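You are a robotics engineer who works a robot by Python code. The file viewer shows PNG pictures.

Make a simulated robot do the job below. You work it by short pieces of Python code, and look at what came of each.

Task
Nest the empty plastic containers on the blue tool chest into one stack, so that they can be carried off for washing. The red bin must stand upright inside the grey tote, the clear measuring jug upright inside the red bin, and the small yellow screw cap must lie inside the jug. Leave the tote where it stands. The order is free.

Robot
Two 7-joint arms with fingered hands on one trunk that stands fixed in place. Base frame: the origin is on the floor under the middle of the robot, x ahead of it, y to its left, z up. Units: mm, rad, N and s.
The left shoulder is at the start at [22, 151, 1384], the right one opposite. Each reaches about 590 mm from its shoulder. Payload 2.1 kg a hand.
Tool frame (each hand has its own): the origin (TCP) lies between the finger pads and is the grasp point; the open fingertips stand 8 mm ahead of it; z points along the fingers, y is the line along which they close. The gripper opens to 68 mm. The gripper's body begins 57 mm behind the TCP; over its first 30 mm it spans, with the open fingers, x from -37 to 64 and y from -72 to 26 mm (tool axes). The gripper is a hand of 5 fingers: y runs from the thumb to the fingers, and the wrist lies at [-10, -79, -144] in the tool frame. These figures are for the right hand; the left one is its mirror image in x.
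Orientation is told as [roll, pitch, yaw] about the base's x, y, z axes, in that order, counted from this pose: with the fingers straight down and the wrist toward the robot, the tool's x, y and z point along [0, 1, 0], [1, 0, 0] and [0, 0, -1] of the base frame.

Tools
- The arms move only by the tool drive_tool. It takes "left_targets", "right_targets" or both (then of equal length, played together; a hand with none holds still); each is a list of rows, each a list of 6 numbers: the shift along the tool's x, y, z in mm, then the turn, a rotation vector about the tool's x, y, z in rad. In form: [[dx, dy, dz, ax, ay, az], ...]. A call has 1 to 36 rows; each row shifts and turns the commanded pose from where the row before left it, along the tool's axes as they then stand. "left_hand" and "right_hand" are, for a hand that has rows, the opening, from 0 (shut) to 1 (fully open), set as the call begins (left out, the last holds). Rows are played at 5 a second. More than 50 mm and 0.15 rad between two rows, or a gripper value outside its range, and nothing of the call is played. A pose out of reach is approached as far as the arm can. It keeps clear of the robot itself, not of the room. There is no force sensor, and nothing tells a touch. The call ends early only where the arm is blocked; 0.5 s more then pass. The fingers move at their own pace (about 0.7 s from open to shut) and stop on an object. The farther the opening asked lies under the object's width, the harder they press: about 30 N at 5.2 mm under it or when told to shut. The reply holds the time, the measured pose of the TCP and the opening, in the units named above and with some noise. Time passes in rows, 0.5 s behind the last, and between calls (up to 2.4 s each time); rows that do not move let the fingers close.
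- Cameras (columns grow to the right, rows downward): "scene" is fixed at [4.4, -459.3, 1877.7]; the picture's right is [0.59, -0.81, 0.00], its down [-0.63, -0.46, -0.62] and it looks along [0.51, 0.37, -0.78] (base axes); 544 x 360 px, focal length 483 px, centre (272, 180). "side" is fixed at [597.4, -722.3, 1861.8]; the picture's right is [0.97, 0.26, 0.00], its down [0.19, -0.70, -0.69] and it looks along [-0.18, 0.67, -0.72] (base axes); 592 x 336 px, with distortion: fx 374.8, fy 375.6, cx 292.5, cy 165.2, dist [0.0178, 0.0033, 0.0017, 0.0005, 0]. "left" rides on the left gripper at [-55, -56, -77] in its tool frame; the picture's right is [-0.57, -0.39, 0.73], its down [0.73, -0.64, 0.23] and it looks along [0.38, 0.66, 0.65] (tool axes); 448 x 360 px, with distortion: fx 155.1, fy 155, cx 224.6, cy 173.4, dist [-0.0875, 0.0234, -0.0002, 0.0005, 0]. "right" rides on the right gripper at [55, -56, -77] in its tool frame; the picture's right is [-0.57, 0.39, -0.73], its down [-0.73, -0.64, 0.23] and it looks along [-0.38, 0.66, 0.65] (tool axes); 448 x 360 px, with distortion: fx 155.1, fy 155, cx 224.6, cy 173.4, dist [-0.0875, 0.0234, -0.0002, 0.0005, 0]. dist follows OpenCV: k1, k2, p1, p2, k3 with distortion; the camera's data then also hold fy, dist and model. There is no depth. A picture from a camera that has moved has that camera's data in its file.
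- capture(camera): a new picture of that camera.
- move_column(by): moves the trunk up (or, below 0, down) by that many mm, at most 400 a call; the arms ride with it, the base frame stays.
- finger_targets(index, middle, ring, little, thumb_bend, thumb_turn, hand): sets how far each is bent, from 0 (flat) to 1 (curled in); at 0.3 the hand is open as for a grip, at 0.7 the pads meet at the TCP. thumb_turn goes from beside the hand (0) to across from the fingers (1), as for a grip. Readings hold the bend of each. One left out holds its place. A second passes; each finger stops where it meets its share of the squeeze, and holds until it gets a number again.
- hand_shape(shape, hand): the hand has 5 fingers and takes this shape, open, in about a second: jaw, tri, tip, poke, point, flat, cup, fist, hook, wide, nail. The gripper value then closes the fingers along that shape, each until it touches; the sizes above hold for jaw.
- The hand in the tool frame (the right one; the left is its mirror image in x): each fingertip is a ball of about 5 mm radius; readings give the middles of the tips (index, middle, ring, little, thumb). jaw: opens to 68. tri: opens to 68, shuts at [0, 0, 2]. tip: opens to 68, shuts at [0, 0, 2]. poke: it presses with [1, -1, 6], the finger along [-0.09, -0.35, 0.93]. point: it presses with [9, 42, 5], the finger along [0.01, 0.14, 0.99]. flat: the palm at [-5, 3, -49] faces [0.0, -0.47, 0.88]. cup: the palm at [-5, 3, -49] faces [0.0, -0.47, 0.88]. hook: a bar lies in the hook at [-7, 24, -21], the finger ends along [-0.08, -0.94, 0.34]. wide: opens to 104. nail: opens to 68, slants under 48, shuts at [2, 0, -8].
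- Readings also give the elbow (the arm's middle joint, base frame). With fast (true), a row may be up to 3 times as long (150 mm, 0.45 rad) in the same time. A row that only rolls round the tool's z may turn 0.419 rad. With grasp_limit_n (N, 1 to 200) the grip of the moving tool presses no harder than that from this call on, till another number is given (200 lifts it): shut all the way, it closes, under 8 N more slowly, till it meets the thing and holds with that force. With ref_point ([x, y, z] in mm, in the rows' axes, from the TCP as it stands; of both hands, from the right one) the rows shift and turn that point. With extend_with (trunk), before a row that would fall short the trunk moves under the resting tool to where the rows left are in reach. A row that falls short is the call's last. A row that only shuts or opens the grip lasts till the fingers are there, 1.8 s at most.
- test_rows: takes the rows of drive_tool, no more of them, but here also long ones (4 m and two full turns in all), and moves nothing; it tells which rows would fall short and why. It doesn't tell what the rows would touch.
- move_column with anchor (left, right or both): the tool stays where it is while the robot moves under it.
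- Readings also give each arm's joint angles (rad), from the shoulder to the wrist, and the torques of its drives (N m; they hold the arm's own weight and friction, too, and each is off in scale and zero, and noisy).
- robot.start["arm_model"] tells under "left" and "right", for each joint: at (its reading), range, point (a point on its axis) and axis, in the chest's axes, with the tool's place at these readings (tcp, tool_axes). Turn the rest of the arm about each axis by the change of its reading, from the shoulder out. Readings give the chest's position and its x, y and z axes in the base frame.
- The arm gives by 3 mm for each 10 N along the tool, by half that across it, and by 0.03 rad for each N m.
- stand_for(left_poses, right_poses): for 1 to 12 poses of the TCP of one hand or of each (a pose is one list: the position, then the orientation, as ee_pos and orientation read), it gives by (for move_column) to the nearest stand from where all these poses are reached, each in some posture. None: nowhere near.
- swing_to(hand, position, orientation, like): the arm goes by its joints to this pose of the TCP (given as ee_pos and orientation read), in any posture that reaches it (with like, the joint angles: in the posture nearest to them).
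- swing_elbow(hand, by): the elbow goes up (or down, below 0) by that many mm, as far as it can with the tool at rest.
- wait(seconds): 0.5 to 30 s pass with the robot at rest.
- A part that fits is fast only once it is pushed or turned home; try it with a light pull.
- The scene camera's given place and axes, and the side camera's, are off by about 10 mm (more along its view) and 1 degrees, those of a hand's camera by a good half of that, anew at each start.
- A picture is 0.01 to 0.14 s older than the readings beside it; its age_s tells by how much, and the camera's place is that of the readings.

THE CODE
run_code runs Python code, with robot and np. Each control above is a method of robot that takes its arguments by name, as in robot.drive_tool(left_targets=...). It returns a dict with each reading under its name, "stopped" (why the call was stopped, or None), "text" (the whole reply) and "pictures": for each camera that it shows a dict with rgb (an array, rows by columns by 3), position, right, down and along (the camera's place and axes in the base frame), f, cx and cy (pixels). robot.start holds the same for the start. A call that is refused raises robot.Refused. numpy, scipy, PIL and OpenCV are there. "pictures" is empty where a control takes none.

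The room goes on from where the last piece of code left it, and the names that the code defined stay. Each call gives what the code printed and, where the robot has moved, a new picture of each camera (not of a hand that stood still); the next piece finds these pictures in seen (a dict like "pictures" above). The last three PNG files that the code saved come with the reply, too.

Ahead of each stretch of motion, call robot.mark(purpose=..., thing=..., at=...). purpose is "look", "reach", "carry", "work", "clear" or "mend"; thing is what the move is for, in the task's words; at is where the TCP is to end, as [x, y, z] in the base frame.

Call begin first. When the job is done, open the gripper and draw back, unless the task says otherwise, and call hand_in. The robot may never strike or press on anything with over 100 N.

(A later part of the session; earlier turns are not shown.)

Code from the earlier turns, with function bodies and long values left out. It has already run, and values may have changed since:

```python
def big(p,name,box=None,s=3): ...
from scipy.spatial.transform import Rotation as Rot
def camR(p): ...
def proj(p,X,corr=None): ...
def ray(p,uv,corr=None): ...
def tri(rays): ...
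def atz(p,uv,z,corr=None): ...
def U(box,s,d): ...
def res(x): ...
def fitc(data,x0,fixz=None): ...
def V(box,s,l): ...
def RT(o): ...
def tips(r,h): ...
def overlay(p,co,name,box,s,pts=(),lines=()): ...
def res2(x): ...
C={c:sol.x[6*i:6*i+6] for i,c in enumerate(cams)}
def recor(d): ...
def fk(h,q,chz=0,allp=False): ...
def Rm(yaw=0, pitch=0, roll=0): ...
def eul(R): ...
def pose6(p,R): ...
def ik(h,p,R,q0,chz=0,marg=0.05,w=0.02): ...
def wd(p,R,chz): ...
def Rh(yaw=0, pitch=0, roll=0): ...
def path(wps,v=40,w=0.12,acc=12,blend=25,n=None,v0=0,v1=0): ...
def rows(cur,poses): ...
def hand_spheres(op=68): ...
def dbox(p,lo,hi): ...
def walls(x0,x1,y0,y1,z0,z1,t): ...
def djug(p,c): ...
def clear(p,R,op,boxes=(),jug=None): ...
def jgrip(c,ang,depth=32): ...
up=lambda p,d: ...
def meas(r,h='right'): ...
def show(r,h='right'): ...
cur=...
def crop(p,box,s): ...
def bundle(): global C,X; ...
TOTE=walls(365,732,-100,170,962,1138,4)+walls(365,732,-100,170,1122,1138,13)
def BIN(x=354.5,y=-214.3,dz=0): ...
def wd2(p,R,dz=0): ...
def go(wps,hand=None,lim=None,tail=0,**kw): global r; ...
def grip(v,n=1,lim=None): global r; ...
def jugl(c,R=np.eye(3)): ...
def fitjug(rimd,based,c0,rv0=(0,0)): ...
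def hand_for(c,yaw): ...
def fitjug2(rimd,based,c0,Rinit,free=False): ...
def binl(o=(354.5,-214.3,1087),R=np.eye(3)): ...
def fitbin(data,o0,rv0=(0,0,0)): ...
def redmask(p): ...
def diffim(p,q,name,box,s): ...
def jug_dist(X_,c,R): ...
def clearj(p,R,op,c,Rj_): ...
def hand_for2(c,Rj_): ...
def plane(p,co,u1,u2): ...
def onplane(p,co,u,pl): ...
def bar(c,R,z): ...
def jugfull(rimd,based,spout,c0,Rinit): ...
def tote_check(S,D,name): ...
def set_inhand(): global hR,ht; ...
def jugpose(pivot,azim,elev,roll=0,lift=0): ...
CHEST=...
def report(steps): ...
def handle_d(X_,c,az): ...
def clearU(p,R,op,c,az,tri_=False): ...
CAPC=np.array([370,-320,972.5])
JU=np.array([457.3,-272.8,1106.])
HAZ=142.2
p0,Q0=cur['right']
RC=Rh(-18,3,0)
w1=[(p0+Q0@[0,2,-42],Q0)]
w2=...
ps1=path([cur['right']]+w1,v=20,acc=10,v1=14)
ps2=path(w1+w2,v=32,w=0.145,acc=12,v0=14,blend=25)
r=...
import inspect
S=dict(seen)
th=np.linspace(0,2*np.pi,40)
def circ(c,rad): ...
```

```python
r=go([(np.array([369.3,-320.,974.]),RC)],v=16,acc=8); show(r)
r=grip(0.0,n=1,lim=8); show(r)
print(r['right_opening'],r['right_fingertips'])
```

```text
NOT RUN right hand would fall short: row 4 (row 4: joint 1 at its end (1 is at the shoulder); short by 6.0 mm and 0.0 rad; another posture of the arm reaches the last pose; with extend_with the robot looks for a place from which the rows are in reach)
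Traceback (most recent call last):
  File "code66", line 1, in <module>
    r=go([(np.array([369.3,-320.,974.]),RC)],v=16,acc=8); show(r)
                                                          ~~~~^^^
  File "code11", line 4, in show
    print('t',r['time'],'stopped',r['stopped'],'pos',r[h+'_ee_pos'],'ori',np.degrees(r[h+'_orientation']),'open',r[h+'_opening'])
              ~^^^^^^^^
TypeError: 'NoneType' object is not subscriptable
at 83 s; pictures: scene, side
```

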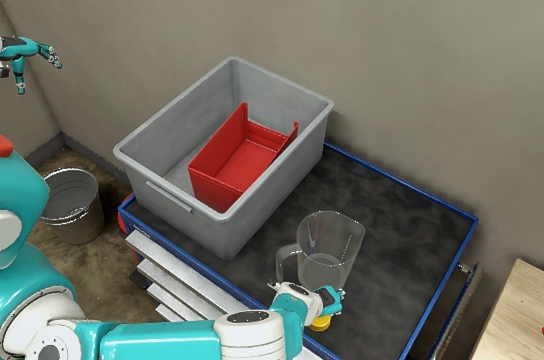

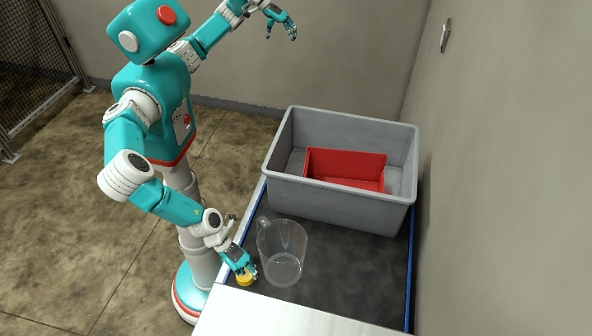

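```python
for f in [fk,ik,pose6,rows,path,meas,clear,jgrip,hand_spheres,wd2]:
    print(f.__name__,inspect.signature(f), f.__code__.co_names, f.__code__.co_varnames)
r=robot.capture(camera='side')
print(r.keys())
print(r['text'][:1500])
```

```text
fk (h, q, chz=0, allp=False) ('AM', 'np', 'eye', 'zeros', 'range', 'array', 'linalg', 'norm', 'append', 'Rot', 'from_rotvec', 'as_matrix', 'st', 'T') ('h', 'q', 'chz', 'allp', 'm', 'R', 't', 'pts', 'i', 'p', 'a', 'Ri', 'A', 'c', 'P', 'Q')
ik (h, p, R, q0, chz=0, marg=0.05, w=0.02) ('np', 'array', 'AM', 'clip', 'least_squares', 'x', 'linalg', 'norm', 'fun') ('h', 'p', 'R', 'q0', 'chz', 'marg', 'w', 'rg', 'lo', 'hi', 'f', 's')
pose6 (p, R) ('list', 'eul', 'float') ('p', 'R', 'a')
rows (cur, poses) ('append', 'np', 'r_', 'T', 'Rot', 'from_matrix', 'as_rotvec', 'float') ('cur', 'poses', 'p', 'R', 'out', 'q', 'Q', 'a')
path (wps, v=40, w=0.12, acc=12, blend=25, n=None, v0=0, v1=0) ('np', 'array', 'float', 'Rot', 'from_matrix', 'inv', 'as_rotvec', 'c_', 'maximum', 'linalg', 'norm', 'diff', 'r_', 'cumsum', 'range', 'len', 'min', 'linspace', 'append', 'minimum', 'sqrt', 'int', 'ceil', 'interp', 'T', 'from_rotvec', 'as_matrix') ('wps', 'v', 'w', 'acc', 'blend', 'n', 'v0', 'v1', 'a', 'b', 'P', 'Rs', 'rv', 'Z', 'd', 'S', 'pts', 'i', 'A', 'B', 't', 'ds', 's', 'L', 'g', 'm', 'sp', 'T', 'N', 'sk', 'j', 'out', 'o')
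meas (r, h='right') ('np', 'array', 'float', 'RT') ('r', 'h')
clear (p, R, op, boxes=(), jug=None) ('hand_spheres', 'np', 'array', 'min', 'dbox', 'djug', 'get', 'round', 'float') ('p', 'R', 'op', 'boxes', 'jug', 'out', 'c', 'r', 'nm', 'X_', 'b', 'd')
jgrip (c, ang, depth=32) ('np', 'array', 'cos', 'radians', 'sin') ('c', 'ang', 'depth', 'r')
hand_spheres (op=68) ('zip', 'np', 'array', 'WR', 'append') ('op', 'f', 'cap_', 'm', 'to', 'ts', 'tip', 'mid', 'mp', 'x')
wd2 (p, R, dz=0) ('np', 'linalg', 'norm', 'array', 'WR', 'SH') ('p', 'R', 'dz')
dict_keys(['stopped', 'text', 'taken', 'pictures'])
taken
at 83 s; pictures: none, as the robot has not moved
```

```python
from scipy.optimize import least_squares
CHP=np.array([10.4,0.5,1267.9]); CHR=np.array([[0.9994,0,-0.0345],[0,1,-0.0008],[0.0345,0.0008,0.9994]]).T
amr=robot.start['arm_model']['right']; RG=np.array(amr['range'])
def FK(q,dz=0):
    R=np.eye(3); t=np.zeros(3); pts=[]
    for i in range(7):
        p=np.array(amr['point'][i]); a=np.array(amr['axis'][i]); a=a/np.linalg.norm(a)
        pts.append(R@p+t)
        Ri=Rot.from_rotvec(a*(q[i]-amr['at'][i])).as_matrix()
        t=R@(p-Ri@p)+t; R=R@Ri
    P=R@np.array(amr['tcp'])+t; Q=R@np.array(amr['tool_axes']).T
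    o=CHP+[0,0,dz]
    return CHR@P+o, CHR@Q, [CHR@x+o for x in pts]
q_now=np.array([-1.068, 2.15, 0.276, 1.67, 0.508, -0.436, 1.88])
P,Q,pts=FK(q_now); print(P,np.round(Q,2),np.round(pts[3]))
def err(q,p,R,dz=0):
    P,Q,_=FK(q,dz); return np.r_[(P-p)/100,Rot.from_matrix(Q@R.T).as_rotvec()]
def solve(q,p,R,dz=0):
    q=q.copy()
    for k in range(30):
        e=err(q,p,R,dz)
        if np.linalg.norm(e)<1e-5: break
        J=np.array([(err(q+1e-5*np.eye(7)[i],p,R,dz)-e)/1e-5 for i in range(7)]).T
        d=-np.linalg.lstsq(J,e,rcond=1e-4)[0]; q+=d*min(1,0.3/np.abs(d).max())
    return q,np.linalg.norm(e)
def null(q,p,R,dz=0):
    e=err(q,p,R,dz); J=np.array([(err(q+1e-5*np.eye(7)[i],p,R,dz)-e)/1e-5 for i in range(7)]).T
    return np.linalg.svd(J)[2][-1]
def trace(q0,p,R,dz=0,N=24,st=0.12):
    q0,e=solve(q0,p,R,dz); out=[]
    for sg in (1,-1):
        q=q0.copy(); n0=null(q,p,R,dz)*sg; seq=[]
        for k in range(N):
            n=null(q,p,R,dz); n*=np.sign(n@n0); n0=n
            q,e=solve(q+st*n,p,R,dz); seq.append(q)
        out=seq[::-1]+[q0] if sg==1 else out+seq
    for q in out[::2]:
        m=np.minimum(q-RG[:,0],RG[:,1]-q)
        print(np.round(q,2),np.round(FK(q,dz)[2][3]),'margin %.2f j%d'%(m.min(),m.argmin()))
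trace(q_now,*cur['right']); print(); trace(q_now,np.array([369.3,-320,974]),RC)
```

```text
[ 368.02 -318.7  1012.6 ] [[ 0.31  0.95  0.05]
 [ 0.95 -0.31 -0.02]
 [-0.    0.06 -1.  ]] [ 150. -326. 1304.]
[-1.23  3.   -0.57  1.64 -0.71 -0.61  4.09] [ 237. -192. 1314.] margin -1.09 j6
[-1.17  2.9  -0.47  1.64 -0.67 -0.53  3.92] [ 230. -210. 1322.] margin -0.92 j6
[-1.13  2.81 -0.38  1.64 -0.61 -0.47  3.74] [ 223. -227. 1328.] margin -0.74 j6
[-1.1   2.73 -0.31  1.64 -0.52 -0.42  3.56] [ 215. -241. 1331.] margin -0.56 j6
[-1.07  2.66 -0.24  1.64 -0.42 -0.38  3.37] [ 208. -254. 1332.] margin -0.37 j6
[-1.06  2.59 -0.18  1.64 -0.31 -0.35  3.18] [ 201. -265. 1331.] margin -0.18 j6
[-1.05  2.53 -0.13  1.64 -0.19 -0.34  2.99] [ 195. -275. 1330.] margin 0.01 j6
[-1.04  2.47 -0.07  1.64 -0.06 -0.33  2.81] [ 188. -284. 1328.] margin 0.09 j1
[-1.03  2.41 -0.02  1.64  0.06 -0.33  2.62] [ 182. -292. 1325.] margin 0.12 j0
[-1.04  2.36  0.04  1.64  0.19 -0.34  2.43] [ 175. -301. 1321.] margin 0.12 j0
[-1.04  2.3   0.11  1.64  0.31 -0.35  2.24] [ 168. -309. 1316.] margin 0.11 j0
[-1.06  2.23  0.18  1.64  0.42 -0.38  2.06] [ 160. -317. 1310.] margin 0.09 j0
[-1.09  2.16  0.28  1.64  0.52 -0.41  1.88] [ 152. -325. 1302.] margin 0.07 j0
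[-1.13  2.09  0.4   1.64  0.6  -0.46  1.71] [ 143. -332. 1293.] margin 0.02 j0
[-1.21  2.02  0.54  1.64  0.65 -0.51  1.57] [ 135. -338. 1283.] margin -0.06 j0
[-1.31  1.96  0.7   1.64  0.69 -0.55  1.45] [ 127. -343. 1272.] margin -0.16 j0
[-1.43  1.92  0.88  1.64  0.71 -0.6   1.36] [ 121. -346. 1263.] margin -0.28 j0
[-1.56  1.89  1.05  1.64  0.72 -0.63  1.29] [ 116. -348. 1254.] margin -0.41 j0
[-1.7   1.87  1.23  1.64  0.73 -0.67  1.22] [ 112. -349. 1246.] margin -0.55 j0
[-1.85  1.86  1.42  1.64  0.73 -0.7   1.17] [ 108. -349. 1239.] margin -0.69 j0
[-1.99  1.86  1.6   1.64  0.73 -0.73  1.12] [ 105. -350. 1232.] margin -0.84 j0
[-2.14  1.86  1.78  1.64  0.73 -0.76  1.07] [ 101. -349. 1224.] margin -0.98 j0
[-2.28  1.87  1.96  1.64  0.73 -0.79  1.02] [  98. -349. 1216.] margin -1.13 j0
[-2.42  1.9   2.14  1.64  0.72 -0.82  0.96] [  95. -347. 1208.] margin -1.27 j0
[-2.55  1.93  2.32  1.64  0.71 -0.86  0.9 ] [  92. -345. 1197.] margin -1.40 j0

[-1.43  3.05 -0.62  1.53 -0.63 -0.68  4.17] [ 244. -182. 1272.] margin -1.17 j6
[-1.36  2.95 -0.51  1.53 -0.61 -0.61  4.01] [ 240. -200. 1283.] margin -1.00 j6
[-1.32  2.86 -0.4   1.53 -0.58 -0.54  3.83] [ 234. -217. 1291.] margin -0.83 j6
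[-1.28  2.77 -0.31  1.53 -0.52 -0.49  3.65] [ 227. -234. 1296.] margin -0.65 j6
[-1.26  2.68 -0.22  1.53 -0.45 -0.45  3.47] [ 220. -248. 1298.] margin -0.47 j6
[-1.24  2.61 -0.14  1.53 -0.36 -0.41  3.28] [ 212. -261. 1299.] margin -0.28 j6
[-1.23  2.53 -0.06  1.53 -0.26 -0.39  3.09] [ 205. -273. 1298.] margin -0.09 j6
[-1.23  2.47  0.01  1.53 -0.15 -0.37  2.9 ] [ 197. -283. 1296.] margin -0.08 j0
[-1.23  2.4   0.08  1.53 -0.04 -0.37  2.71] [ 190. -292. 1293.] margin -0.08 j0
[-1.24  2.34  0.16  1.53  0.07 -0.37  2.52] [ 182. -301. 1289.] margin -0.09 j0
[-1.26  2.28  0.25  1.53  0.18 -0.38  2.33] [ 175. -309. 1285.] margin -0.11 j0
[-1.29  2.22  0.34  1.53  0.28 -0.39  2.15] [ 167. -316. 1279.] margin -0.14 j0
[-1.34  2.15  0.45  1.53  0.37 -0.42  1.98] [ 158. -323. 1272.] margin -0.19 j0
[-1.4   2.1   0.58  1.53  0.44 -0.44  1.82] [ 150. -329. 1264.] margin -0.25 j0
[-1.49  2.04  0.73  1.53  0.5  -0.48  1.67] [ 142. -334. 1256.] margin -0.34 j0
[-1.59  2.    0.9   1.53  0.55 -0.51  1.55] [ 135. -338. 1247.] margin -0.44 j0
[-1.71  1.97  1.07  1.53  0.58 -0.54  1.45] [ 128. -340. 1239.] margin -0.56 j0
[-1.84  1.95  1.25  1.53  0.6  -0.57  1.36] [ 122. -342. 1231.] margin -0.69 j0
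[-1.97  1.93  1.43  1.53  0.61 -0.6   1.28] [ 117. -342. 1223.] margin -0.82 j0
[-2.11  1.93  1.61  1.53  0.62 -0.63  1.21] [ 112. -343. 1215.] margin -0.96 j0
[-2.24  1.94  1.79  1.53  0.63 -0.67  1.14] [ 108. -342. 1207.] margin -1.09 j0
[-2.38  1.95  1.97  1.53  0.63 -0.7   1.07] [ 103. -341. 1198.] margin -1.23 j0
[-2.51  1.98  2.15  1.53  0.63 -0.73  0.99] [  99. -339. 1189.] margin -1.36 j0
[-2.63  2.02  2.33  1.53  0.62 -0.77  0.91] [  94. -336. 1178.] margin -1.48 j0
[-2.74  2.08  2.51  1.53  0.6  -0.82  0.82] [  90. -331. 1165.] margin -1.58 j0
at 83 s; pictures: none, as the robot has not moved
```

```python
r=robot.move_column(by=-36)
print(r['text'][-900:])
```

```text
ingertips: [[-4.1, 37.8, 1.4], [6.9, 39.1, 3.3], [18.2, 39.6, 0.3], [27.7, 36.3, -13.0], [0.4, -38.4, 1.9]]
left_joint angles: [1.742, 1.105, -0.661, 1.873, 1.415, -1.976, 0.616]
left_joint torques: [3.17, -0.11, 0.77, 0.03, -0.22, 0.25, 0.04]
left_elbow: [136.5, 340.3, 1258.9]
right_ee_pos: [369.3, -320.3, 974.2]
right_orientation: [0.0, -0.052, -0.315]
right_opening: 63.7
right_shape: tri
right_bend: [0.33, 0.34, 0.95, 0.96, 0.34, 0.98]
right_fingertips: [[5.9, 35.9, 3.1], [-5.0, 36.1, 4.1], [-16.5, -4.9, -36.4], [-23.3, -5.7, -41.3], [-0.1, -37.4, 2.2]]
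right_joint angles: [-1.103, 2.014, 0.452, 1.71, 0.623, -0.527, 1.616]
right_joint torques: [3.74, 2.02, 2.03, -0.6, -0.11, 0.08, 0.05]
right_elbow: [135.2, -343.2, 1250.1]
trunk travel left (down, up): [-467.0, 436.0]
chest position: [13.2, -0.1, 1227.8]
chest axes: [[0.999, 0.0, -0.0448], [0.0, 1.0, 0.0002], [0.0448, -0.0002, 0.999]]
at 84 s; pictures: scene, right, left, side
```

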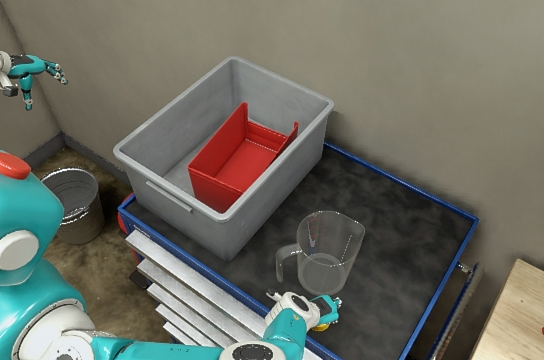

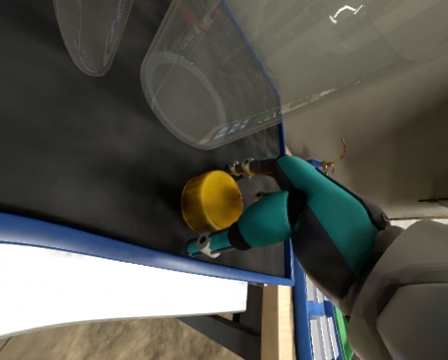

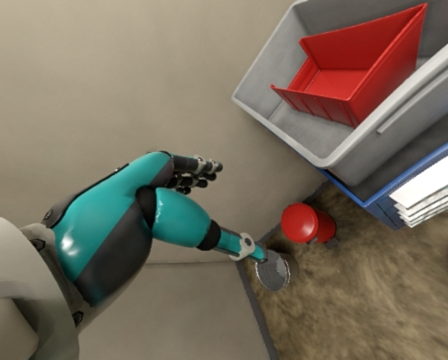

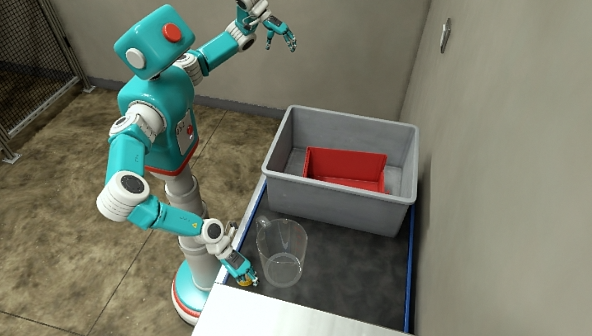

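```python
cur['right']=(np.array([369.6,-320.1,974.3]),RC)
CHP=np.array(r['chest position']) if 'chest position' in r else np.array([13.2,-0.1,1227.8])
CHR=np.array([[0.999, 0.0, -0.0448], [0.0, 1.0, 0.0002], [0.0448, -0.0002, 0.999]]).T
SH=CHP+CHR@np.array([16.4,-147.6,0.6]); print(SH)
r=grip(0.0,n=1,lim=8); show(r)
```

```text
[  29.61 -147.7  1227.64]
t 85.3 stopped None pos [369.7, -320.3, 973.9] ori [  0.    -2.98 -18.05] open 45.8
 cmd [ 369.6 -320.1  974.3] [  0.  -3. -18.] q [-1.105, 2.016, 0.452, 1.709, 0.623, -0.527, 1.618] elbow [135.1, -343.7, 1250.3] chest [13.4, -0.2, 1227.8]
 tips [[6.5, 24.1, 2.0], [-5.0, 26.1, 2.4], [-16.5, -4.9, -36.4], [-23.3, -5.7, -41.3], [0.1, -32.5, 1.2]] bend [0.48, 0.45, 0.95, 0.96, 0.39, 0.99] tau [3.76, 1.66, 1.91, -0.44, -0.13, 0.0, 0.04]
t 85.3 stopped None pos [369.7, -320.3, 973.9] ori [  0.    -2.98 -18.05] open 45.8
 cmd [ 369.6 -320.1  974.3] [  0.  -3. -18.] q [-1.105, 2.016, 0.452, 1.709, 0.623, -0.527, 1.618] elbow [135.1, -343.7, 1250.3] chest [13.4, -0.2, 1227.8]
 tips [[6.5, 24.1, 2.0], [-5.0, 26.1, 2.4], [-16.5, -4.9, -36.4], [-23.3, -5.7, -41.3], [0.1, -32.5, 1.2]] bend [0.48, 0.45, 0.95, 0.96, 0.39, 0.99] tau [3.76, 1.66, 1.91, -0.44, -0.13, 0.0, 0.04]
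at 85 s; pictures: scene, right, side
```

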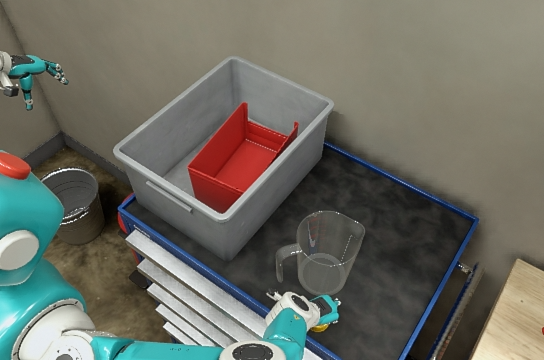

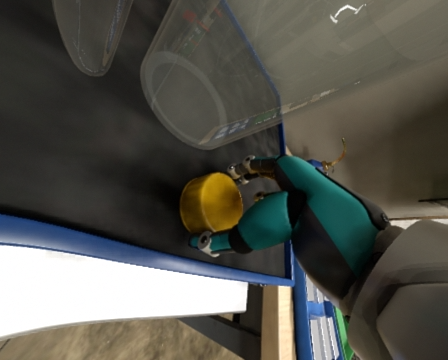

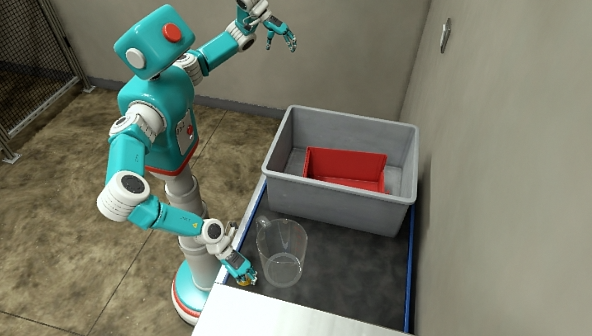

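```python
for yaw in (-15,-25,-35):
  for pit in (-4,-8,-12):
    for dep in (65,72,80):
        R=Rh(yaw,pit,0); best=None
        for ox in (-3,0,3,6):
            for oy in (-6,-3,0,3,6):
                p=np.array(JU)+[0,0,-dep]+ox*R[:,0]+oy*R[:,1]; p[2]=JU[2]-dep
                c=clearU(p,R,54,np.array(JU),HAZ,True); m=min(c.values()) if isinstance(c,dict) else c
                if best is None or m>best[0]: best=(m,ox,oy,c,wd2(p,R))
        print(yaw,pit,dep,best)
```

```text
-15 -4 65 (13, 6, 0, {'finger': 14, 'thumb': 17, 'palm': 21, 'wriststack': 13, 'wrist': 40, 'camera': 15, 'stalk': 29}, np.float64(378.6722963137829))
-15 -4 72 (8, 6, 3, {'finger': 11, 'thumb': 20, 'palm': 18, 'wriststack': 8, 'wrist': 32, 'camera': 9, 'stalk': 23}, np.float64(382.40114212396026))
-15 -4 80 (4, 6, 6, {'finger': 8, 'thumb': 22, 'palm': 13, 'wriststack': 5, 'wrist': 24, 'camera': 4, 'stalk': 16}, np.float64(386.3788892539744))
-15 -8 65 (14, 6, -3, {'finger': 15, 'thumb': 14, 'palm': 23, 'wriststack': 17, 'wrist': 44, 'camera': 16, 'stalk': 30}, np.float64(385.8172374054442))
-15 -8 72 (11, 6, -3, {'finger': 14, 'thumb': 14, 'palm': 20, 'wriststack': 11, 'wrist': 37, 'camera': 11, 'stalk': 25}, np.float64(386.4814452171424))
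-15 -8 80 (5, 3, -3, {'finger': 12, 'thumb': 14, 'palm': 13, 'wriststack': 5, 'wrist': 29, 'camera': 5, 'stalk': 18}, np.float64(387.51414082726217))
-15 -12 65 (13, 6, -3, {'finger': 13, 'thumb': 15, 'palm': 20, 'wriststack': 23, 'wrist': 48, 'camera': 16, 'stalk': 31}, np.float64(396.36502463998147))
-15 -12 72 (12, 6, -6, {'finger': 15, 'thumb': 12, 'palm': 22, 'wriststack': 16, 'wrist': 40, 'camera': 12, 'stalk': 26}, np.float64(394.02625129576563))
-15 -12 80 (6, 6, -6, {'finger': 15, 'thumb': 11, 'palm': 18, 'wriststack': 10, 'wrist': 32, 'camera': 6, 'stalk': 20}, np.float64(394.8464892521898))
-25 -4 65 (13, 6, 0, {'finger': 14, 'thumb': 17, 'palm': 21, 'wriststack': 13, 'wrist': 40, 'camera': 15, 'stalk': 29}, np.float64(378.7926005625476))
-25 -4 72 (8, 6, 3, {'finger': 11, 'thumb': 20, 'palm': 18, 'wriststack': 8, 'wrist': 32, 'camera': 9, 'stalk': 23}, np.float64(382.48110074975216))
-25 -4 80 (4, 6, 6, {'finger': 8, 'thumb': 22, 'palm': 13, 'wriststack': 5, 'wrist': 24, 'camera': 4, 'stalk': 16}, np.float64(386.41925117909994))
-25 -8 65 (14, 6, -3, {'finger': 15, 'thumb': 14, 'palm': 23, 'wriststack': 17, 'wrist': 44, 'camera': 16, 'stalk': 30}, np.float64(385.8367819419446))
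-25 -8 72 (11, 6, -3, {'finger': 14, 'thumb': 14, 'palm': 20, 'wriststack': 11, 'wrist': 37, 'camera': 11, 'stalk': 25}, np.float64(386.500956166059))
-25 -8 80 (5, 3, -3, {'finger': 12, 'thumb': 14, 'palm': 13, 'wriststack': 5, 'wrist': 29, 'camera': 5, 'stalk': 18}, np.float64(386.93308265623654))
-25 -12 65 (13, 6, -3, {'finger': 13, 'thumb': 15, 'palm': 20, 'wriststack': 23, 'wrist': 48, 'camera': 16, 'stalk': 31}, np.float64(396.2465256287572))
-25 -12 72 (12, 6, -6, {'finger': 15, 'thumb': 12, 'palm': 22, 'wriststack': 16, 'wrist': 40, 'camera': 12, 'stalk': 26}, np.float64(393.94434512746335))
-25 -12 80 (6, 6, -6, {'finger': 15, 'thumb': 11, 'palm': 18, 'wriststack': 10, 'wrist': 32, 'camera': 6, 'stalk': 20}, np.float64(394.76475326767934))
-35 -4 65 (13, 6, 0, {'finger': 14, 'thumb': 17, 'palm': 21, 'wriststack': 13, 'wrist': 40, 'camera': 15, 'stalk': 29}, np.float64(381.36140198309675))
-35 -4 72 (8, 6, 3, {'finger': 11, 'thumb': 20, 'palm': 18, 'wriststack': 8, 'wrist': 32, 'camera': 9, 'stalk': 23}, np.float64(384.8823215171551))
-35 -4 80 (4, 6, 6, {'finger': 8, 'thumb': 22, 'palm': 13, 'wriststack': 5, 'wrist': 24, 'camera': 4, 'stalk': 16}, np.float64(388.6545650981425))
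-35 -8 65 (14, 6, -3, {'finger': 15, 'thumb': 14, 'palm': 23, 'wriststack': 17, 'wrist': 44, 'camera': 16, 'stalk': 30}, np.float64(387.9992016254034))
-35 -8 72 (11, 6, -3, {'finger': 14, 'thumb': 14, 'palm': 20, 'wriststack': 11, 'wrist': 37, 'camera': 11, 'stalk': 25}, np.float64(388.65968054316176))
-35 -8 80 (5, 3, -3, {'finger': 12, 'thumb': 14, 'palm': 13, 'wriststack': 5, 'wrist': 29, 'camera': 5, 'stalk': 18}, np.float64(388.50710444379706))
-35 -12 65 (13, 6, -3, {'finger': 13, 'thumb': 15, 'palm': 20, 'wriststack': 23, 'wrist': 48, 'camera': 16, 'stalk': 31}, np.float64(397.84955675047286))
-35 -12 72 (12, 6, -6, {'finger': 15, 'thumb': 12, 'palm': 22, 'wriststack': 16, 'wrist': 40, 'camera': 12, 'stalk': 26}, np.float64(395.69311465991416))
-35 -12 80 (6, 6, -6, {'finger': 15, 'thumb': 11, 'palm': 18, 'wriststack': 10, 'wrist': 32, 'camera': 6, 'stalk': 20}, np.float64(396.50990448392304))
at 85 s; pictures: none, as the robot has not moved
```

```python
from scipy.optimize import minimize
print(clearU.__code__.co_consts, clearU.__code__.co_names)
for s_ in hand_spheres(54): print(np.round(s_[0]),s_[1],s_[2],end=' | ')
print()
res_=[]
for pit in (-12,-16,-20,-24):
  for roll in (-16,-8,0,8,16):
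    R=Rh(-25,pit,roll)
    for dep in (100,95,90,85,80,75,70):
        best=None
        for ox in range(-18,19,6):
            for oy in range(-21,7,3):
                p=np.array(JU)+ox*R[:,0]+oy*R[:,1]; p[2]=JU[2]-dep
                c=clearU(p,R,54,np.array(JU),HAZ,True); m=min(c.values())
                if best is None or m>best[0]: best=(m,ox,oy,c,round(wd2(p,R)))
        if best[0]>=8: print(pit,roll,dep,best); break
```

```text
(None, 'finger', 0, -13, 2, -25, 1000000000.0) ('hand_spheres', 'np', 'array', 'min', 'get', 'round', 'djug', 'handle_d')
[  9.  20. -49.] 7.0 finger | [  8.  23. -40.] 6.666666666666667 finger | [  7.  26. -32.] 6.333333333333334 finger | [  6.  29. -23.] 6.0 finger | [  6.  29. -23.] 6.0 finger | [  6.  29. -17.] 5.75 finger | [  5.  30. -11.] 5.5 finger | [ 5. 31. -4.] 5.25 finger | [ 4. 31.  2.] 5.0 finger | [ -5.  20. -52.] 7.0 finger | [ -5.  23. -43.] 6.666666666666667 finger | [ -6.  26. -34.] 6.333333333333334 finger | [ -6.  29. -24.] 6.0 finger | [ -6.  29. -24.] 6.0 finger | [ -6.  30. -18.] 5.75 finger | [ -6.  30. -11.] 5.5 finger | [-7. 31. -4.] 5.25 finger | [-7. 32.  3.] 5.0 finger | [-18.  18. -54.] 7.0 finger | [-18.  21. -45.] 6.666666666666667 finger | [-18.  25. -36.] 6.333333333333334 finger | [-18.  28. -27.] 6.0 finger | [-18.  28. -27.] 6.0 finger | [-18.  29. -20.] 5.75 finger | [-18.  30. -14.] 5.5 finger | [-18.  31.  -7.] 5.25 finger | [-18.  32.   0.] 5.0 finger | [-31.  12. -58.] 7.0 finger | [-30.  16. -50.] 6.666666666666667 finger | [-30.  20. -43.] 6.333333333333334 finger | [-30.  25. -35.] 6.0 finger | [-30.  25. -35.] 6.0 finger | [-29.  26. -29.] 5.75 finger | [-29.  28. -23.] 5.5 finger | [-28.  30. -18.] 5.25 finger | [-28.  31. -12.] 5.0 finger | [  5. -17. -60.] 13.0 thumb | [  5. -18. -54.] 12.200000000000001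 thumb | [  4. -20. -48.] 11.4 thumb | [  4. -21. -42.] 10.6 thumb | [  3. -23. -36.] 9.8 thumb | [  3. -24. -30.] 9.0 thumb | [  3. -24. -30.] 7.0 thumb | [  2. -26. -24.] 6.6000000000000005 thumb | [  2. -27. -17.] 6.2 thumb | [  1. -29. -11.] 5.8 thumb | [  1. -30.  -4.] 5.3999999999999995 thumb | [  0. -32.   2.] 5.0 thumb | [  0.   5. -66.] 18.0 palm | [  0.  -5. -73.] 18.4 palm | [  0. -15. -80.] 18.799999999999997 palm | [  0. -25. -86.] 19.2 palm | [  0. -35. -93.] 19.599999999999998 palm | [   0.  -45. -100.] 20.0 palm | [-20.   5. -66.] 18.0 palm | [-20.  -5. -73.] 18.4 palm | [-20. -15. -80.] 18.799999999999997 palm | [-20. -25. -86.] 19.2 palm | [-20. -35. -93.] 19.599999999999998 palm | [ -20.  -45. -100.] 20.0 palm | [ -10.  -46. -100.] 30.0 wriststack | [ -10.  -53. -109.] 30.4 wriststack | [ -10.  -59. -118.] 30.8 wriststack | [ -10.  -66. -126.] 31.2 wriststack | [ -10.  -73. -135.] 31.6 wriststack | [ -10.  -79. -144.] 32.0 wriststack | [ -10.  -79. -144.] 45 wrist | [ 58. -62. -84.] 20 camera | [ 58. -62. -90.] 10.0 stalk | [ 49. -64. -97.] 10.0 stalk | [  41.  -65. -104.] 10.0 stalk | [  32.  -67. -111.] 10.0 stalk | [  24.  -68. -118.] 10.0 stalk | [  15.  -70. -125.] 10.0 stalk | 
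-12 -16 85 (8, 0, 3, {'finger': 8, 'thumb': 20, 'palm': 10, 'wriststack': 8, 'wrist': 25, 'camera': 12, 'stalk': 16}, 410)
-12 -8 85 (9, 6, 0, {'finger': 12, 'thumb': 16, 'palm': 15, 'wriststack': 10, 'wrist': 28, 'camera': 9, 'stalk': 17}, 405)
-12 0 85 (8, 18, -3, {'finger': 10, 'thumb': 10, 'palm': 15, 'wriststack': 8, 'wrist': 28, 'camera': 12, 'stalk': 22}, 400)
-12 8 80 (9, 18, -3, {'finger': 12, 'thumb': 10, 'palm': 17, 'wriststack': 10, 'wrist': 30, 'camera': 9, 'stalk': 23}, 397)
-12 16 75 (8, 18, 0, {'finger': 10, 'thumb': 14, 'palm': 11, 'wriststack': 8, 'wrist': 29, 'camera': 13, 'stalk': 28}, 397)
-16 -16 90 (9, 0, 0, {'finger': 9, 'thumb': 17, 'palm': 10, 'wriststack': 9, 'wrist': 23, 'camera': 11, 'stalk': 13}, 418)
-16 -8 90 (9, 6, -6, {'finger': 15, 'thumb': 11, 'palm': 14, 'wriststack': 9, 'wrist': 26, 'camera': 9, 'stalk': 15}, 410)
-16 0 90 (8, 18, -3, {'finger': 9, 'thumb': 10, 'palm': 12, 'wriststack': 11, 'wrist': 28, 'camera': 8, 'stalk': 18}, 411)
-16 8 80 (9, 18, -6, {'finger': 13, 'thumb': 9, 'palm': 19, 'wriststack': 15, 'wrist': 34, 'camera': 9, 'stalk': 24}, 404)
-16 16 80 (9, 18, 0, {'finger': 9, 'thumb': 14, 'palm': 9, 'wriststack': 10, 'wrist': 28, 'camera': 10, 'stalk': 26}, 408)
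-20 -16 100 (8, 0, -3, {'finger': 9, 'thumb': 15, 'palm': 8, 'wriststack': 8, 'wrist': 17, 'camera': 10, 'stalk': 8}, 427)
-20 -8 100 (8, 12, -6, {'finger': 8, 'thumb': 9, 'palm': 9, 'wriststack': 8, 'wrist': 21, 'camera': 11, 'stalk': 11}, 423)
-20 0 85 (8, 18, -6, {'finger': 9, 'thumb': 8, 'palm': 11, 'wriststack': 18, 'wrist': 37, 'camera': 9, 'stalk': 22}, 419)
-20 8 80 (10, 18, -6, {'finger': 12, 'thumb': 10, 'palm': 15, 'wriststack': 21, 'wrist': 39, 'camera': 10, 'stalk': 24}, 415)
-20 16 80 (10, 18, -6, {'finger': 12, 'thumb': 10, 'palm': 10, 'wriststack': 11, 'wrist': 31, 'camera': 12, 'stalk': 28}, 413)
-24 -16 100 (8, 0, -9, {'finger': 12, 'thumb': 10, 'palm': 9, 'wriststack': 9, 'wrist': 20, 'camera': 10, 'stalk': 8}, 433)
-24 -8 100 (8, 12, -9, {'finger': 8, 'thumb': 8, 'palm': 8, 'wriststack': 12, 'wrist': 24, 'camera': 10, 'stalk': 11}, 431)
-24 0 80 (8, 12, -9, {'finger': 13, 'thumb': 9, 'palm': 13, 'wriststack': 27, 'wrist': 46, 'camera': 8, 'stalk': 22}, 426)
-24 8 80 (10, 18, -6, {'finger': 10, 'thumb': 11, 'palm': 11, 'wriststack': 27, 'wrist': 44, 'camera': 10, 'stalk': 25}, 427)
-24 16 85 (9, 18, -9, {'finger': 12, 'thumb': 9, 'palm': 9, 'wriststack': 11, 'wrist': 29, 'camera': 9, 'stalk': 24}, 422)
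at 85 s; pictures: none, as the robot has not moved
```

```python
S=dict(seen)
Rr=Rot.from_euler('z',HAZ-180,degrees=True).as_matrix()
L=[circ(JU,59.2),circ((JU[0],JU[1],962),49.5)]
overlay(S['right'],C['right'],'a.png',(0,0,448,270),2,pts=tips(r,'right'),lines=L)
overlay(S['scene'],C['scene'],'b.png',(250,190,400,340),5,lines=L)
overlay(S['side'],C['side'],'c.png',(220,195,330,305),6,lines=L)
RD=Rh(-25,-16,-10); PD=np.array(JU)+5*RD[:,0]-4*RD[:,1]; PD[2]=JU[2]-88
print(PD,wd2(PD,RD),clearU(PD,RD,54,np.array(JU),HAZ,True))
wc=[(np.array([368.,-321,1040]),RC),(np.array([378.,-316,1150]),Rh(-21,-5,-5)),(PD+[5,-5,135],RD),(PD,RD)]
ps=path([cur['right']]+wc,v=36,w=0.12,acc=10,blend=30)
for p,R in ps:
    cp=p+R@np.array([0,-4,2]); 
    # cap rim points
    cc=[cp+R@np.array([23*np.cos(t),23*np.sin(t),z]) for t in th[::3] for z in (-11,11)]
    dj=min(np.ravel(djug(np.array(c_),np.array(JU)))[0] for c_ in cc) if False else None
    d=min(np.hypot(np.hypot(*(c_[:2]-JU[:2]))-(59.2-max(0,(JU[2]-c_[2]))*9.7/144),max(0,c_[2]-JU[2])) for c_ in cc)
    print(np.round(p),round(wd2(p,R)),min(clearU(p,R,46,np.array(JU),HAZ,True).items(),key=lambda x:x[1]),round(d))
print(robot.test_rows(right_targets=rows(cur['right'],ps))['text'])
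```

```text
[ 455.68 -266.61 1018.  ] 412.3300851401066 {'finger': 13, 'thumb': 13, 'palm': 14, 'wriststack': 11, 'wrist': 28, 'camera': 9, 'stalk': 16}
[ 369. -320.  980.] 317 ('finger', 20) 29
[ 369. -320.  994.] 312 ('finger', 20) 28
[ 369. -321. 1017.] 306 ('finger', 19) 28
[ 369. -320. 1048.] 302 ('finger', 16) 25
[ 372. -319. 1082.] 305 ('finger', 10) 19
[ 375. -318. 1115.] 315 ('finger', 12) 16
[ 386. -311. 1145.] 335 ('finger', 29) 24
[ 415. -296. 1151.] 369 ('finger', 36) 32
[ 445. -280. 1151.] 404 ('finger', 44) 42
[ 460. -271. 1125.] 418 ('finger', 28) 33
[ 458. -269. 1092.] 413 ('finger', 18) 27
[ 457. -268. 1060.] 411 ('finger', 15) 24
[ 456. -267. 1038.] 411 ('finger', 14) 21
[ 456. -267. 1023.] 412 ('camera', 9) 19
[ 456. -267. 1018.] 412 ('camera', 9) 19
right hand would fall short: row 10, 12, 13, 14 (row 10: joint 1, 2 at its end (1 is at the shoulder); short by 18.0 mm and 0.017 rad; another posture of the arm reaches the last pose; with extend_with the robot looks for a place from which the rows are in reach)
right fingertips at the last pose, as now bent (base frame): [[479.0, -271.0, 1008.0], [476.0, -282.0, 1010.0], [457.0, -278.0, 1056.0], [455.0, -284.0, 1062.0], [428.0, -253.0, 1025.0]]
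at 85 s; pictures: scene, side, a.png, b.png, c.png
```

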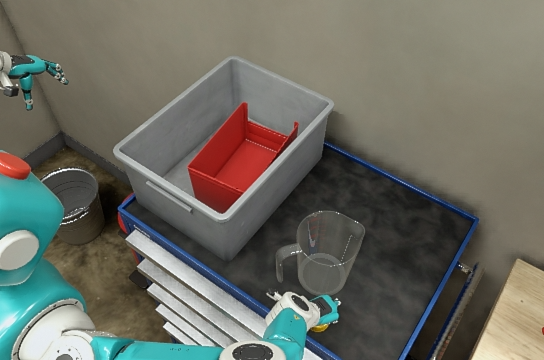

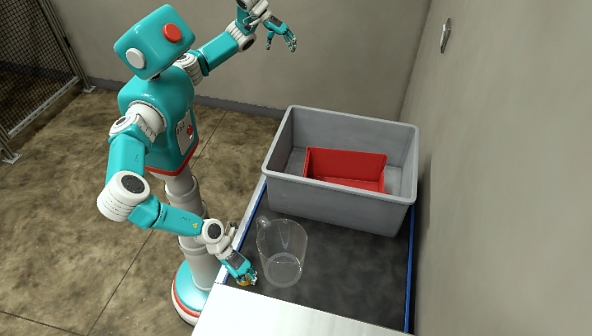

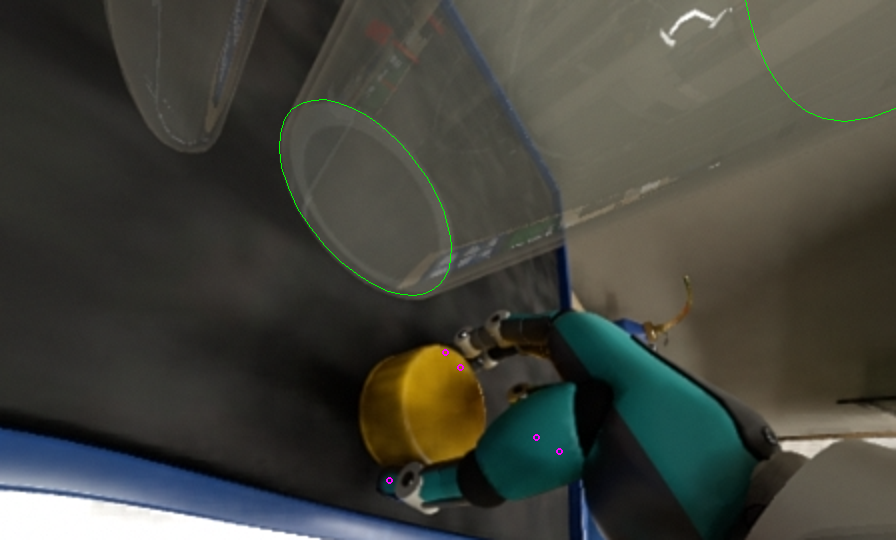

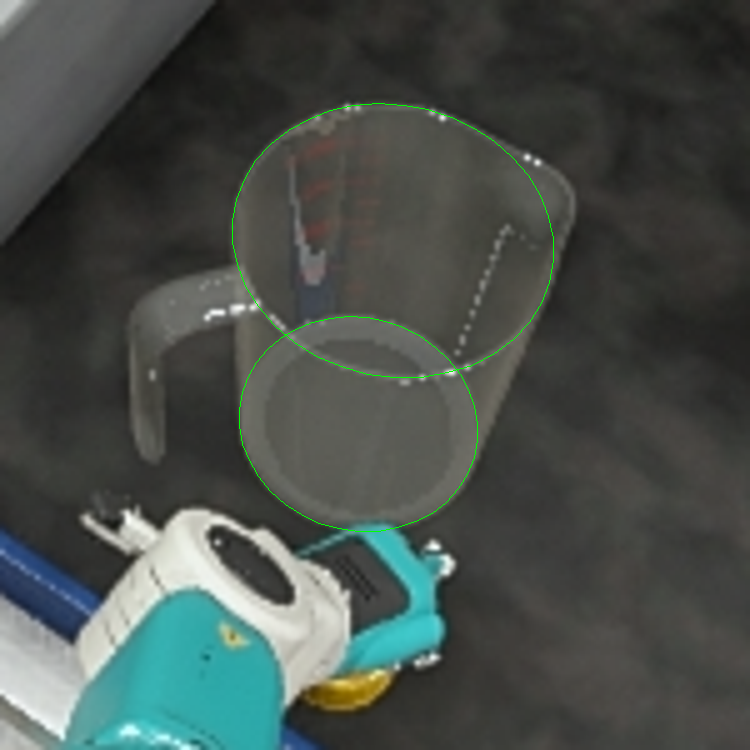

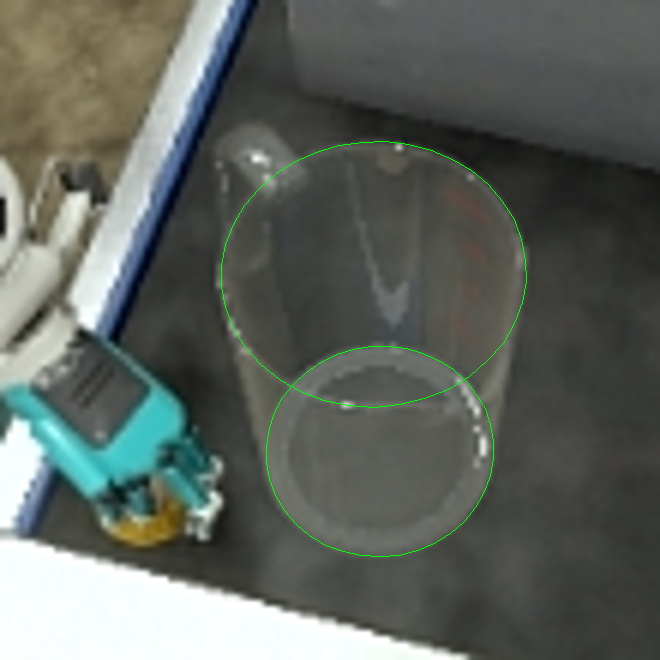

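```python
q_now=np.array([-1.105, 2.016, 0.452, 1.709, 0.623, -0.527, 1.618])
print(FK(q_now)[0])
qa=np.array([q_now[0]+np.pi,np.pi-q_now[1]-0.0,q_now[2]-np.pi+0.6,1.0,0.6,-0.5,1.6])
PH=PD+[5,-5,150]
def sols(p,R,dz=0,n=60,seed=0):
    rng=np.random.default_rng(seed); out=[]
    for k in range(n):
        q0=RG[:,0]+rng.random(7)*(RG[:,1]-RG[:,0])
        s=least_squares(lambda q:err(q,p,R,dz),q0,bounds=(RG[:,0]+0.05,RG[:,1]-0.05),max_nfev=80)
        if np.linalg.norm(s.fun)<1e-3: out.append(s.x)
    return out
for nm,(p,R) in dict(hover=(PH,RD),deep=(PD,RD)).items():
    ss=sols(p,R); ss.sort(key=lambda q:(q[5]>0,q[0]))
    print(nm)
    for q in ss: print(np.round(q,2),np.round(FK(q)[2][3]))
```

```text
[ 366.67 -317.57  976.39]
Traceback (most recent call last):
  File "code75", line 13, in <module>
    ss=sols(p,R); ss.sort(key=lambda q:(q[5]>0,q[0]))
  File "code75", line 9, in sols
    s=least_squares(lambda q:err(q,p,R,dz),q0,bounds=(RG[:,0]+0.05,RG[:,1]-0.05),max_nfev=80)
ValueError: Initial guess is outside of provided bounds
at 85 s; pictures: none, as the robot has not moved
```

```python
def sols(p,R,dz=0,n=40,seed=0):
    rng=np.random.default_rng(seed); out=[]
    for k in range(n):
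        q0=RG[:,0]+0.06+rng.random(7)*(RG[:,1]-RG[:,0]-0.12)
        s=least_squares(lambda q:err(q,p,R,dz),q0,bounds=(RG[:,0]+0.05,RG[:,1]-0.05),max_nfev=80)
        if np.linalg.norm(s.fun)<1e-3: out.append(s.x)
    return out
for nm,(p,R) in dict(hover=(PH,RD),deep=(PD,RD)).items():
    ss=sols(p,R); ss.sort(key=lambda q:(q[5]>0,q[0]))
    print(nm)
    for q in ss: print(np.round(q,2),np.round(FK(q)[2][3]))
```

```text
hover
deep
[ 1.15  0.27 -0.12  0.69 -0.   -1.48  0.2 ] [ 230. -204. 1156.]
[ 1.33  0.52 -1.08  0.69  0.83 -1.35  0.5 ] [ 226. -236. 1183.]
[ 1.34  0.52 -1.11  0.69  0.85 -1.35  0.5 ] [ 226. -237. 1184.]
[ 1.35  0.53 -1.15  0.69  0.89 -1.34  0.51] [ 226. -237. 1186.]
[ 1.39  0.54 -1.28  0.69  0.99 -1.3   0.54] [ 226. -239. 1191.]
[ 1.4   0.54 -1.31  0.69  1.01 -1.3   0.54] [ 226. -239. 1192.]
[ 1.48 -0.11  1.56  0.69 -1.59 -1.08 -0.2 ] [ 248. -148. 1200.]
[ 1.68  0.5  -2.16  0.69  1.7  -1.04  0.6 ] [ 232. -234. 1226.]
[ 1.68  0.5  -2.16  0.69  1.7  -1.04  0.6 ] [ 232. -234. 1226.]
[ 1.76  0.02  2.48  0.69 -2.61 -0.8   0.  ] [ 248. -167. 1239.]
[ 1.36  0.53 -1.18  0.7  -2.23  1.33 -2.62] [ 226. -238. 1187.]
[ 1.41 -0.11  1.34  0.69  1.76  1.16  2.95] [ 246. -149. 1189.]
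[ 1.48  0.55 -1.55  0.7  -1.94  1.23 -2.56] [ 227. -241. 1202.]
[ 1.52  0.55 -1.65  0.7  -1.86  1.2  -2.55] [ 228. -241. 1206.]
[ 1.52  0.55 -1.65  0.7  -1.86  1.2  -2.55] [ 228. -241. 1206.]
[ 1.54 -0.11  1.71  0.69  1.41  1.03  2.95] [ 249. -148. 1207.]
[ 1.54 -0.11  1.73  0.69  1.39  1.02  2.95] [ 249. -148. 1208.]
[ 1.54 -0.11  1.74  0.69  1.39  1.02  2.95] [ 249. -149. 1208.]
[ 1.55 -0.11  1.74  0.69  1.38  1.02  2.95] [ 249. -149. 1208.]
[ 1.55 -0.11  1.74  0.69  1.38  1.02  2.95] [ 249. -149. 1209.]
[ 1.67  0.51 -2.13  0.7  -1.47  1.05 -2.54] [ 231. -235. 1225.]
at 85 s; pictures: none, as the robot has not moved
```

```python
RD=Rh(-25,-12,-8); PD=np.array(JU)+6*RD[:,0]-1*RD[:,1]; PD[2]=JU[2]-84
print(PD,wd2(PD,RD),clearU(PD,RD,54,np.array(JU),HAZ,True))
RHo=Rh(-25,-4,-5); PH=np.array([JU[0]-1,JU[1]+2,1160.]); print(wd2(PH,RHo))
PL=np.array([368.,-321,1160]); RL=RC
ql,e=solve(q_now,np.array([368.,-321,1060]),RL); ql,e=solve(ql,PL,RL); print('lift',np.round(ql,2),np.round(FK(ql)[2][3]))
trace(ql,PL,RL,N=30)
ss=[q for q in sols(PH,RHo) if q[5]<0]; ss.sort(key=lambda q:q[0])
for q in ss:
    pp=np.array([FK(ql+(q-ql)*t)[0] for t in np.linspace(0,1,11)])
    print(np.round(q,2),np.round(FK(q)[2][3]),'min z',pp[:,2].min().round(),'min y',pp[:,1].min().round(),'mid',np.round(pp[5]))
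```

```text
[ 458.77 -266.93 1022.  ] 403.52614639974894 {'finger': 13, 'thumb': 15, 'palm': 15, 'wriststack': 10, 'wrist': 29, 'camera': 9, 'stalk': 18}
385.41265550086285
lift [-0.22  2.12  0.15  1.77  1.57 -0.79  0.83] [  85. -332. 1335.]
[-2.2   1.97  2.78  1.77  0.98 -1.6   0.57] [ 118. -346. 1189.] margin -1.05 j0
[-2.1   1.89  2.61  1.77  1.05 -1.53  0.62] [ 110. -351. 1202.] margin -0.94 j0
[-1.97  1.84  2.43  1.77  1.1  -1.47  0.65] [ 106. -354. 1214.] margin -0.82 j0
[-1.83  1.81  2.25  1.77  1.13 -1.42  0.67] [ 102. -355. 1222.] margin -0.68 j0
[-1.68  1.79  2.07  1.77  1.16 -1.38  0.69] [  99. -356. 1230.] margin -0.53 j0
[-1.53  1.77  1.89  1.77  1.19 -1.35  0.7 ] [  97. -357. 1236.] margin -0.38 j0
[-1.37  1.77  1.71  1.77  1.21 -1.32  0.72] [  95. -357. 1242.] margin -0.22 j0
[-1.22  1.76  1.53  1.77  1.23 -1.29  0.73] [  94. -357. 1247.] margin -0.07 j0
[-1.06  1.77  1.35  1.77  1.25 -1.25  0.74] [  92. -357. 1253.] margin 0.09 j0
[-0.91  1.78  1.17  1.77  1.27 -1.22  0.75] [  91. -357. 1259.] margin 0.24 j0
[-0.76  1.79  0.99  1.77  1.3  -1.18  0.76] [  89. -356. 1266.] margin 0.39 j0
[-0.61  1.82  0.81  1.77  1.33 -1.14  0.78] [  88. -355. 1275.] margin 0.54 j0
[-0.48  1.86  0.63  1.77  1.36 -1.08  0.79] [  86. -352. 1285.] margin 0.67 j0
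[-0.36  1.92  0.46  1.77  1.41 -1.01  0.81] [  84. -349. 1298.] margin 0.64 j1
[-0.27  2.01  0.29  1.77  1.48 -0.91  0.82] [  84. -342. 1315.] margin 0.55 j1
[-0.22  2.12  0.15  1.77  1.57 -0.79  0.83] [  85. -332. 1335.] margin 0.45 j1
[-0.2   2.24  0.03  1.77  1.67 -0.66  0.82] [  87. -318. 1354.] margin 0.33 j1
[-0.21  2.36 -0.08  1.77  1.79 -0.53  0.78] [  92. -303. 1370.] margin 0.21 j1
[-0.22  2.46 -0.16  1.77  1.94 -0.43  0.71] [  98. -288. 1383.] margin 0.10 j1
[-0.24  2.55 -0.22  1.77  2.11 -0.34  0.61] [ 104. -275. 1391.] margin 0.02 j1
[-0.26  2.61 -0.27  1.77  2.28 -0.29  0.48] [ 108. -264. 1397.] margin -0.04 j1
[-0.28  2.66 -0.31  1.77  2.46 -0.25  0.33] [ 112. -256. 1400.] margin -0.09 j1
[-0.29  2.69 -0.34  1.77  2.64 -0.23  0.18] [ 116. -250. 1402.] margin -0.13 j1
[-0.31  2.73 -0.36  1.77  2.82 -0.21  0.03] [ 119. -244. 1404.] margin -0.16 j1
[-0.32  2.75 -0.38  1.77  3.   -0.2  -0.13] [ 122. -239. 1405.] margin -0.19 j1
[-0.33  2.78 -0.41  1.77  3.17 -0.2  -0.28] [ 125. -234. 1406.] margin -0.31 j4
[-0.34  2.81 -0.43  1.77  3.35 -0.21 -0.44] [ 127. -229. 1407.] margin -0.49 j4
[-0.36  2.84 -0.45  1.77  3.53 -0.22 -0.6 ] [ 131. -223. 1408.] margin -0.67 j4
[-0.37  2.87 -0.48  1.77  3.71 -0.23 -0.75] [ 134. -217. 1408.] margin -0.85 j4
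[-0.4   2.91 -0.51  1.77  3.89 -0.26 -0.9 ] [ 139. -210. 1408.] margin -1.02 j4
[-0.42  2.95 -0.55  1.77  4.06 -0.31 -1.04] [ 144. -201. 1408.] margin -1.20 j4
[-0.93  2.5   0.76  1.09  1.72 -1.07  0.77] [ 193. -263. 1318.] min z 1160.0 min y -328.0 mid [ 415. -320. 1180.]
[-0.92  2.51  0.75  1.09  1.74 -1.06  0.77] [ 193. -263. 1319.] min z 1160.0 min y -328.0 mid [ 414. -320. 1179.]
[ 1.3   0.17  0.19  1.09 -0.3  -1.77  0.  ] [ 242. -189. 1186.] min z 1115.0 min y -478.0 mid [ 357. -478. 1150.]
[ 1.44  0.63 -0.74  1.09  0.64 -1.69  0.52] [ 217. -262. 1215.] min z 1087.0 min y -436.0 mid [ 348. -428. 1102.]
[ 1.52  0.69 -0.93  1.09  0.78 -1.63  0.58] [ 212. -270. 1226.] min z 1082.0 min y -431.0 mid [ 347. -421. 1094.]
[ 1.54  0.7  -0.98  1.09  0.82 -1.61  0.6 ] [ 211. -272. 1229.] min z 1080.0 min y -429.0 mid [ 347. -419. 1093.]
[ 1.57  0.71 -1.03  1.09  0.85 -1.6   0.61] [ 210. -273. 1232.] min z 1079.0 min y -428.0 mid [ 347. -417. 1091.]
[ 1.61  0.72 -1.12  1.09  0.91 -1.57  0.64] [ 208. -275. 1238.] min z 1076.0 min y -426.0 mid [ 346. -414. 1087.]
[ 1.72  0.75 -1.34  1.09  1.05 -1.49  0.69] [ 204. -279. 1252.] min z 1067.0 min y -422.0 mid [ 346. -404. 1078.]
[ 2.21 -0.12  2.38  1.09 -2.41 -0.76 -0.22] [ 221. -138. 1336.] min z 1031.0 min y -654.0 mid [  35. -654. 1295.]
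[ 2.25 -0.08  2.49  1.09 -2.58 -0.72 -0.14] [ 217. -146. 1342.] min z 1017.0 min y -654.0 mid [   3. -654. 1288.]
at 85 s; pictures: none, as the robot has not moved
```

```python
robot.mark(purpose='carry',thing='yellow screw cap',at=[float(v) for v in np.round(PD)])
PL=np.array([364.,-321,1175])
r=go([(PL,RC)],v=40,acc=10); show(r)
ql=np.array(r['right_joint angles'])
CHP=np.array(r['chest position']); CHR=np.array(r['chest axes']).T
PH=np.array([JU[0]-1,JU[1]+2,1175.])
ss=[q for q in sols(PH,RHo) if q[5]<0 and q[1]<1.5]; ss.sort(key=lambda q:q[0])
for q in ss:
    F=[FK(ql+(q-ql)*t) for t in np.linspace(0,1,21)]; pp=np.array([f[0] for f in F])
    cl=min(min(clearU(f[0],f[1],46,np.array(JU),HAZ,True).values()) for f in F)
    print(np.round(q,2),np.round(FK(q)[2][3]),'min z',pp[:,2].min().round(),'min y',pp[:,1].min().round(),'mid',np.round(pp[10]),'clear',cl)
```

```text
9 rows
t 87.6 stopped None pos [364.6, -319.7, 1175.6] ori [  0.    -2.98 -18.05] open 42.3
 cmd [ 364. -321. 1175.] [  0.  -3. -18.] q [-0.131, 2.154, 0.119, 1.796, 1.623, -0.824, 0.812] elbow [74.6, -330.8, 1344.5] chest [13.1, -0.1, 1227.5]
 tips [[5.6, 22.8, 3.3], [-6.4, 23.3, 1.9], [-15.9, -4.2, -41.3], [-24.2, -4.0, -45.3], [0.6, -28.4, 2.1]] bend [0.48, 0.48, 1.0, 1.0, 0.43, 1.0] tau [3.53, 3.88, 1.94, -0.81, -0.17, 0.14, 0.06]
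t 87.6 stopped None pos [364.6, -319.7, 1175.6] ori [  0.    -2.98 -18.05] open 42.3
 cmd [ 364. -321. 1175.] [  0.  -3. -18.] q [-0.131, 2.154, 0.119, 1.796, 1.623, -0.824, 0.812] elbow [74.6, -330.8, 1344.5] chest [13.1, -0.1, 1227.5]
 tips [[5.6, 22.8, 3.3], [-6.4, 23.3, 1.9], [-15.9, -4.2, -41.3], [-24.2, -4.0, -45.3], [0.6, -28.4, 2.1]] bend [0.48, 0.48, 1.0, 1.0, 0.43, 1.0] tau [3.53, 3.88, 1.94, -0.81, -0.17, 0.14, 0.06]
[ 1.35  0.26  0.02  1.05 -0.13 -1.81  0.09] [ 240. -205. 1198.] min z 1126.0 min y -467.0 mid [ 357. -466. 1157.] clear 30
[ 1.45 -0.04  0.59  1.05 -0.75 -1.67 -0.22] [ 249. -154. 1212.] min z 1139.0 min y -511.0 mid [ 347. -511. 1208.] clear 35
[ 1.57  0.66 -0.91  1.05  0.77 -1.66  0.55] [ 215. -266. 1234.] min z 1096.0 min y -429.0 mid [ 349. -420. 1111.] clear 5
[ 1.62  0.69 -1.04  1.05  0.86 -1.62  0.59] [ 212. -270. 1242.] min z 1092.0 min y -426.0 mid [ 348. -415. 1106.] clear 2
[ 1.62  0.69 -1.05  1.05  0.87 -1.62  0.59] [ 212. -270. 1242.] min z 1092.0 min y -426.0 mid [ 348. -415. 1106.] clear 2
[ 1.65  0.7  -1.1   1.05  0.91 -1.6   0.61] [ 211. -271. 1245.] min z 1090.0 min y -425.0 mid [ 348. -413. 1103.] clear 0
[ 1.89  0.74 -1.6   1.05  1.23 -1.42  0.7 ] [ 201. -276. 1275.] min z 1071.0 min y -414.0 mid [ 348. -390. 1081.] clear -4
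[ 2.12 -0.2   2.09  1.05 -2.11 -0.93 -0.32] [ 226. -126. 1323.] min z 1075.0 min y -652.0 mid [ 108. -646. 1311.] clear 23
[ 2.24 -0.11  2.39  1.05 -2.48 -0.81 -0.18] [ 217. -142. 1341.] min z 1038.0 min y -657.0 mid [  26. -654. 1296.] clear 11
at 88 s; pictures: scene, right, side
```

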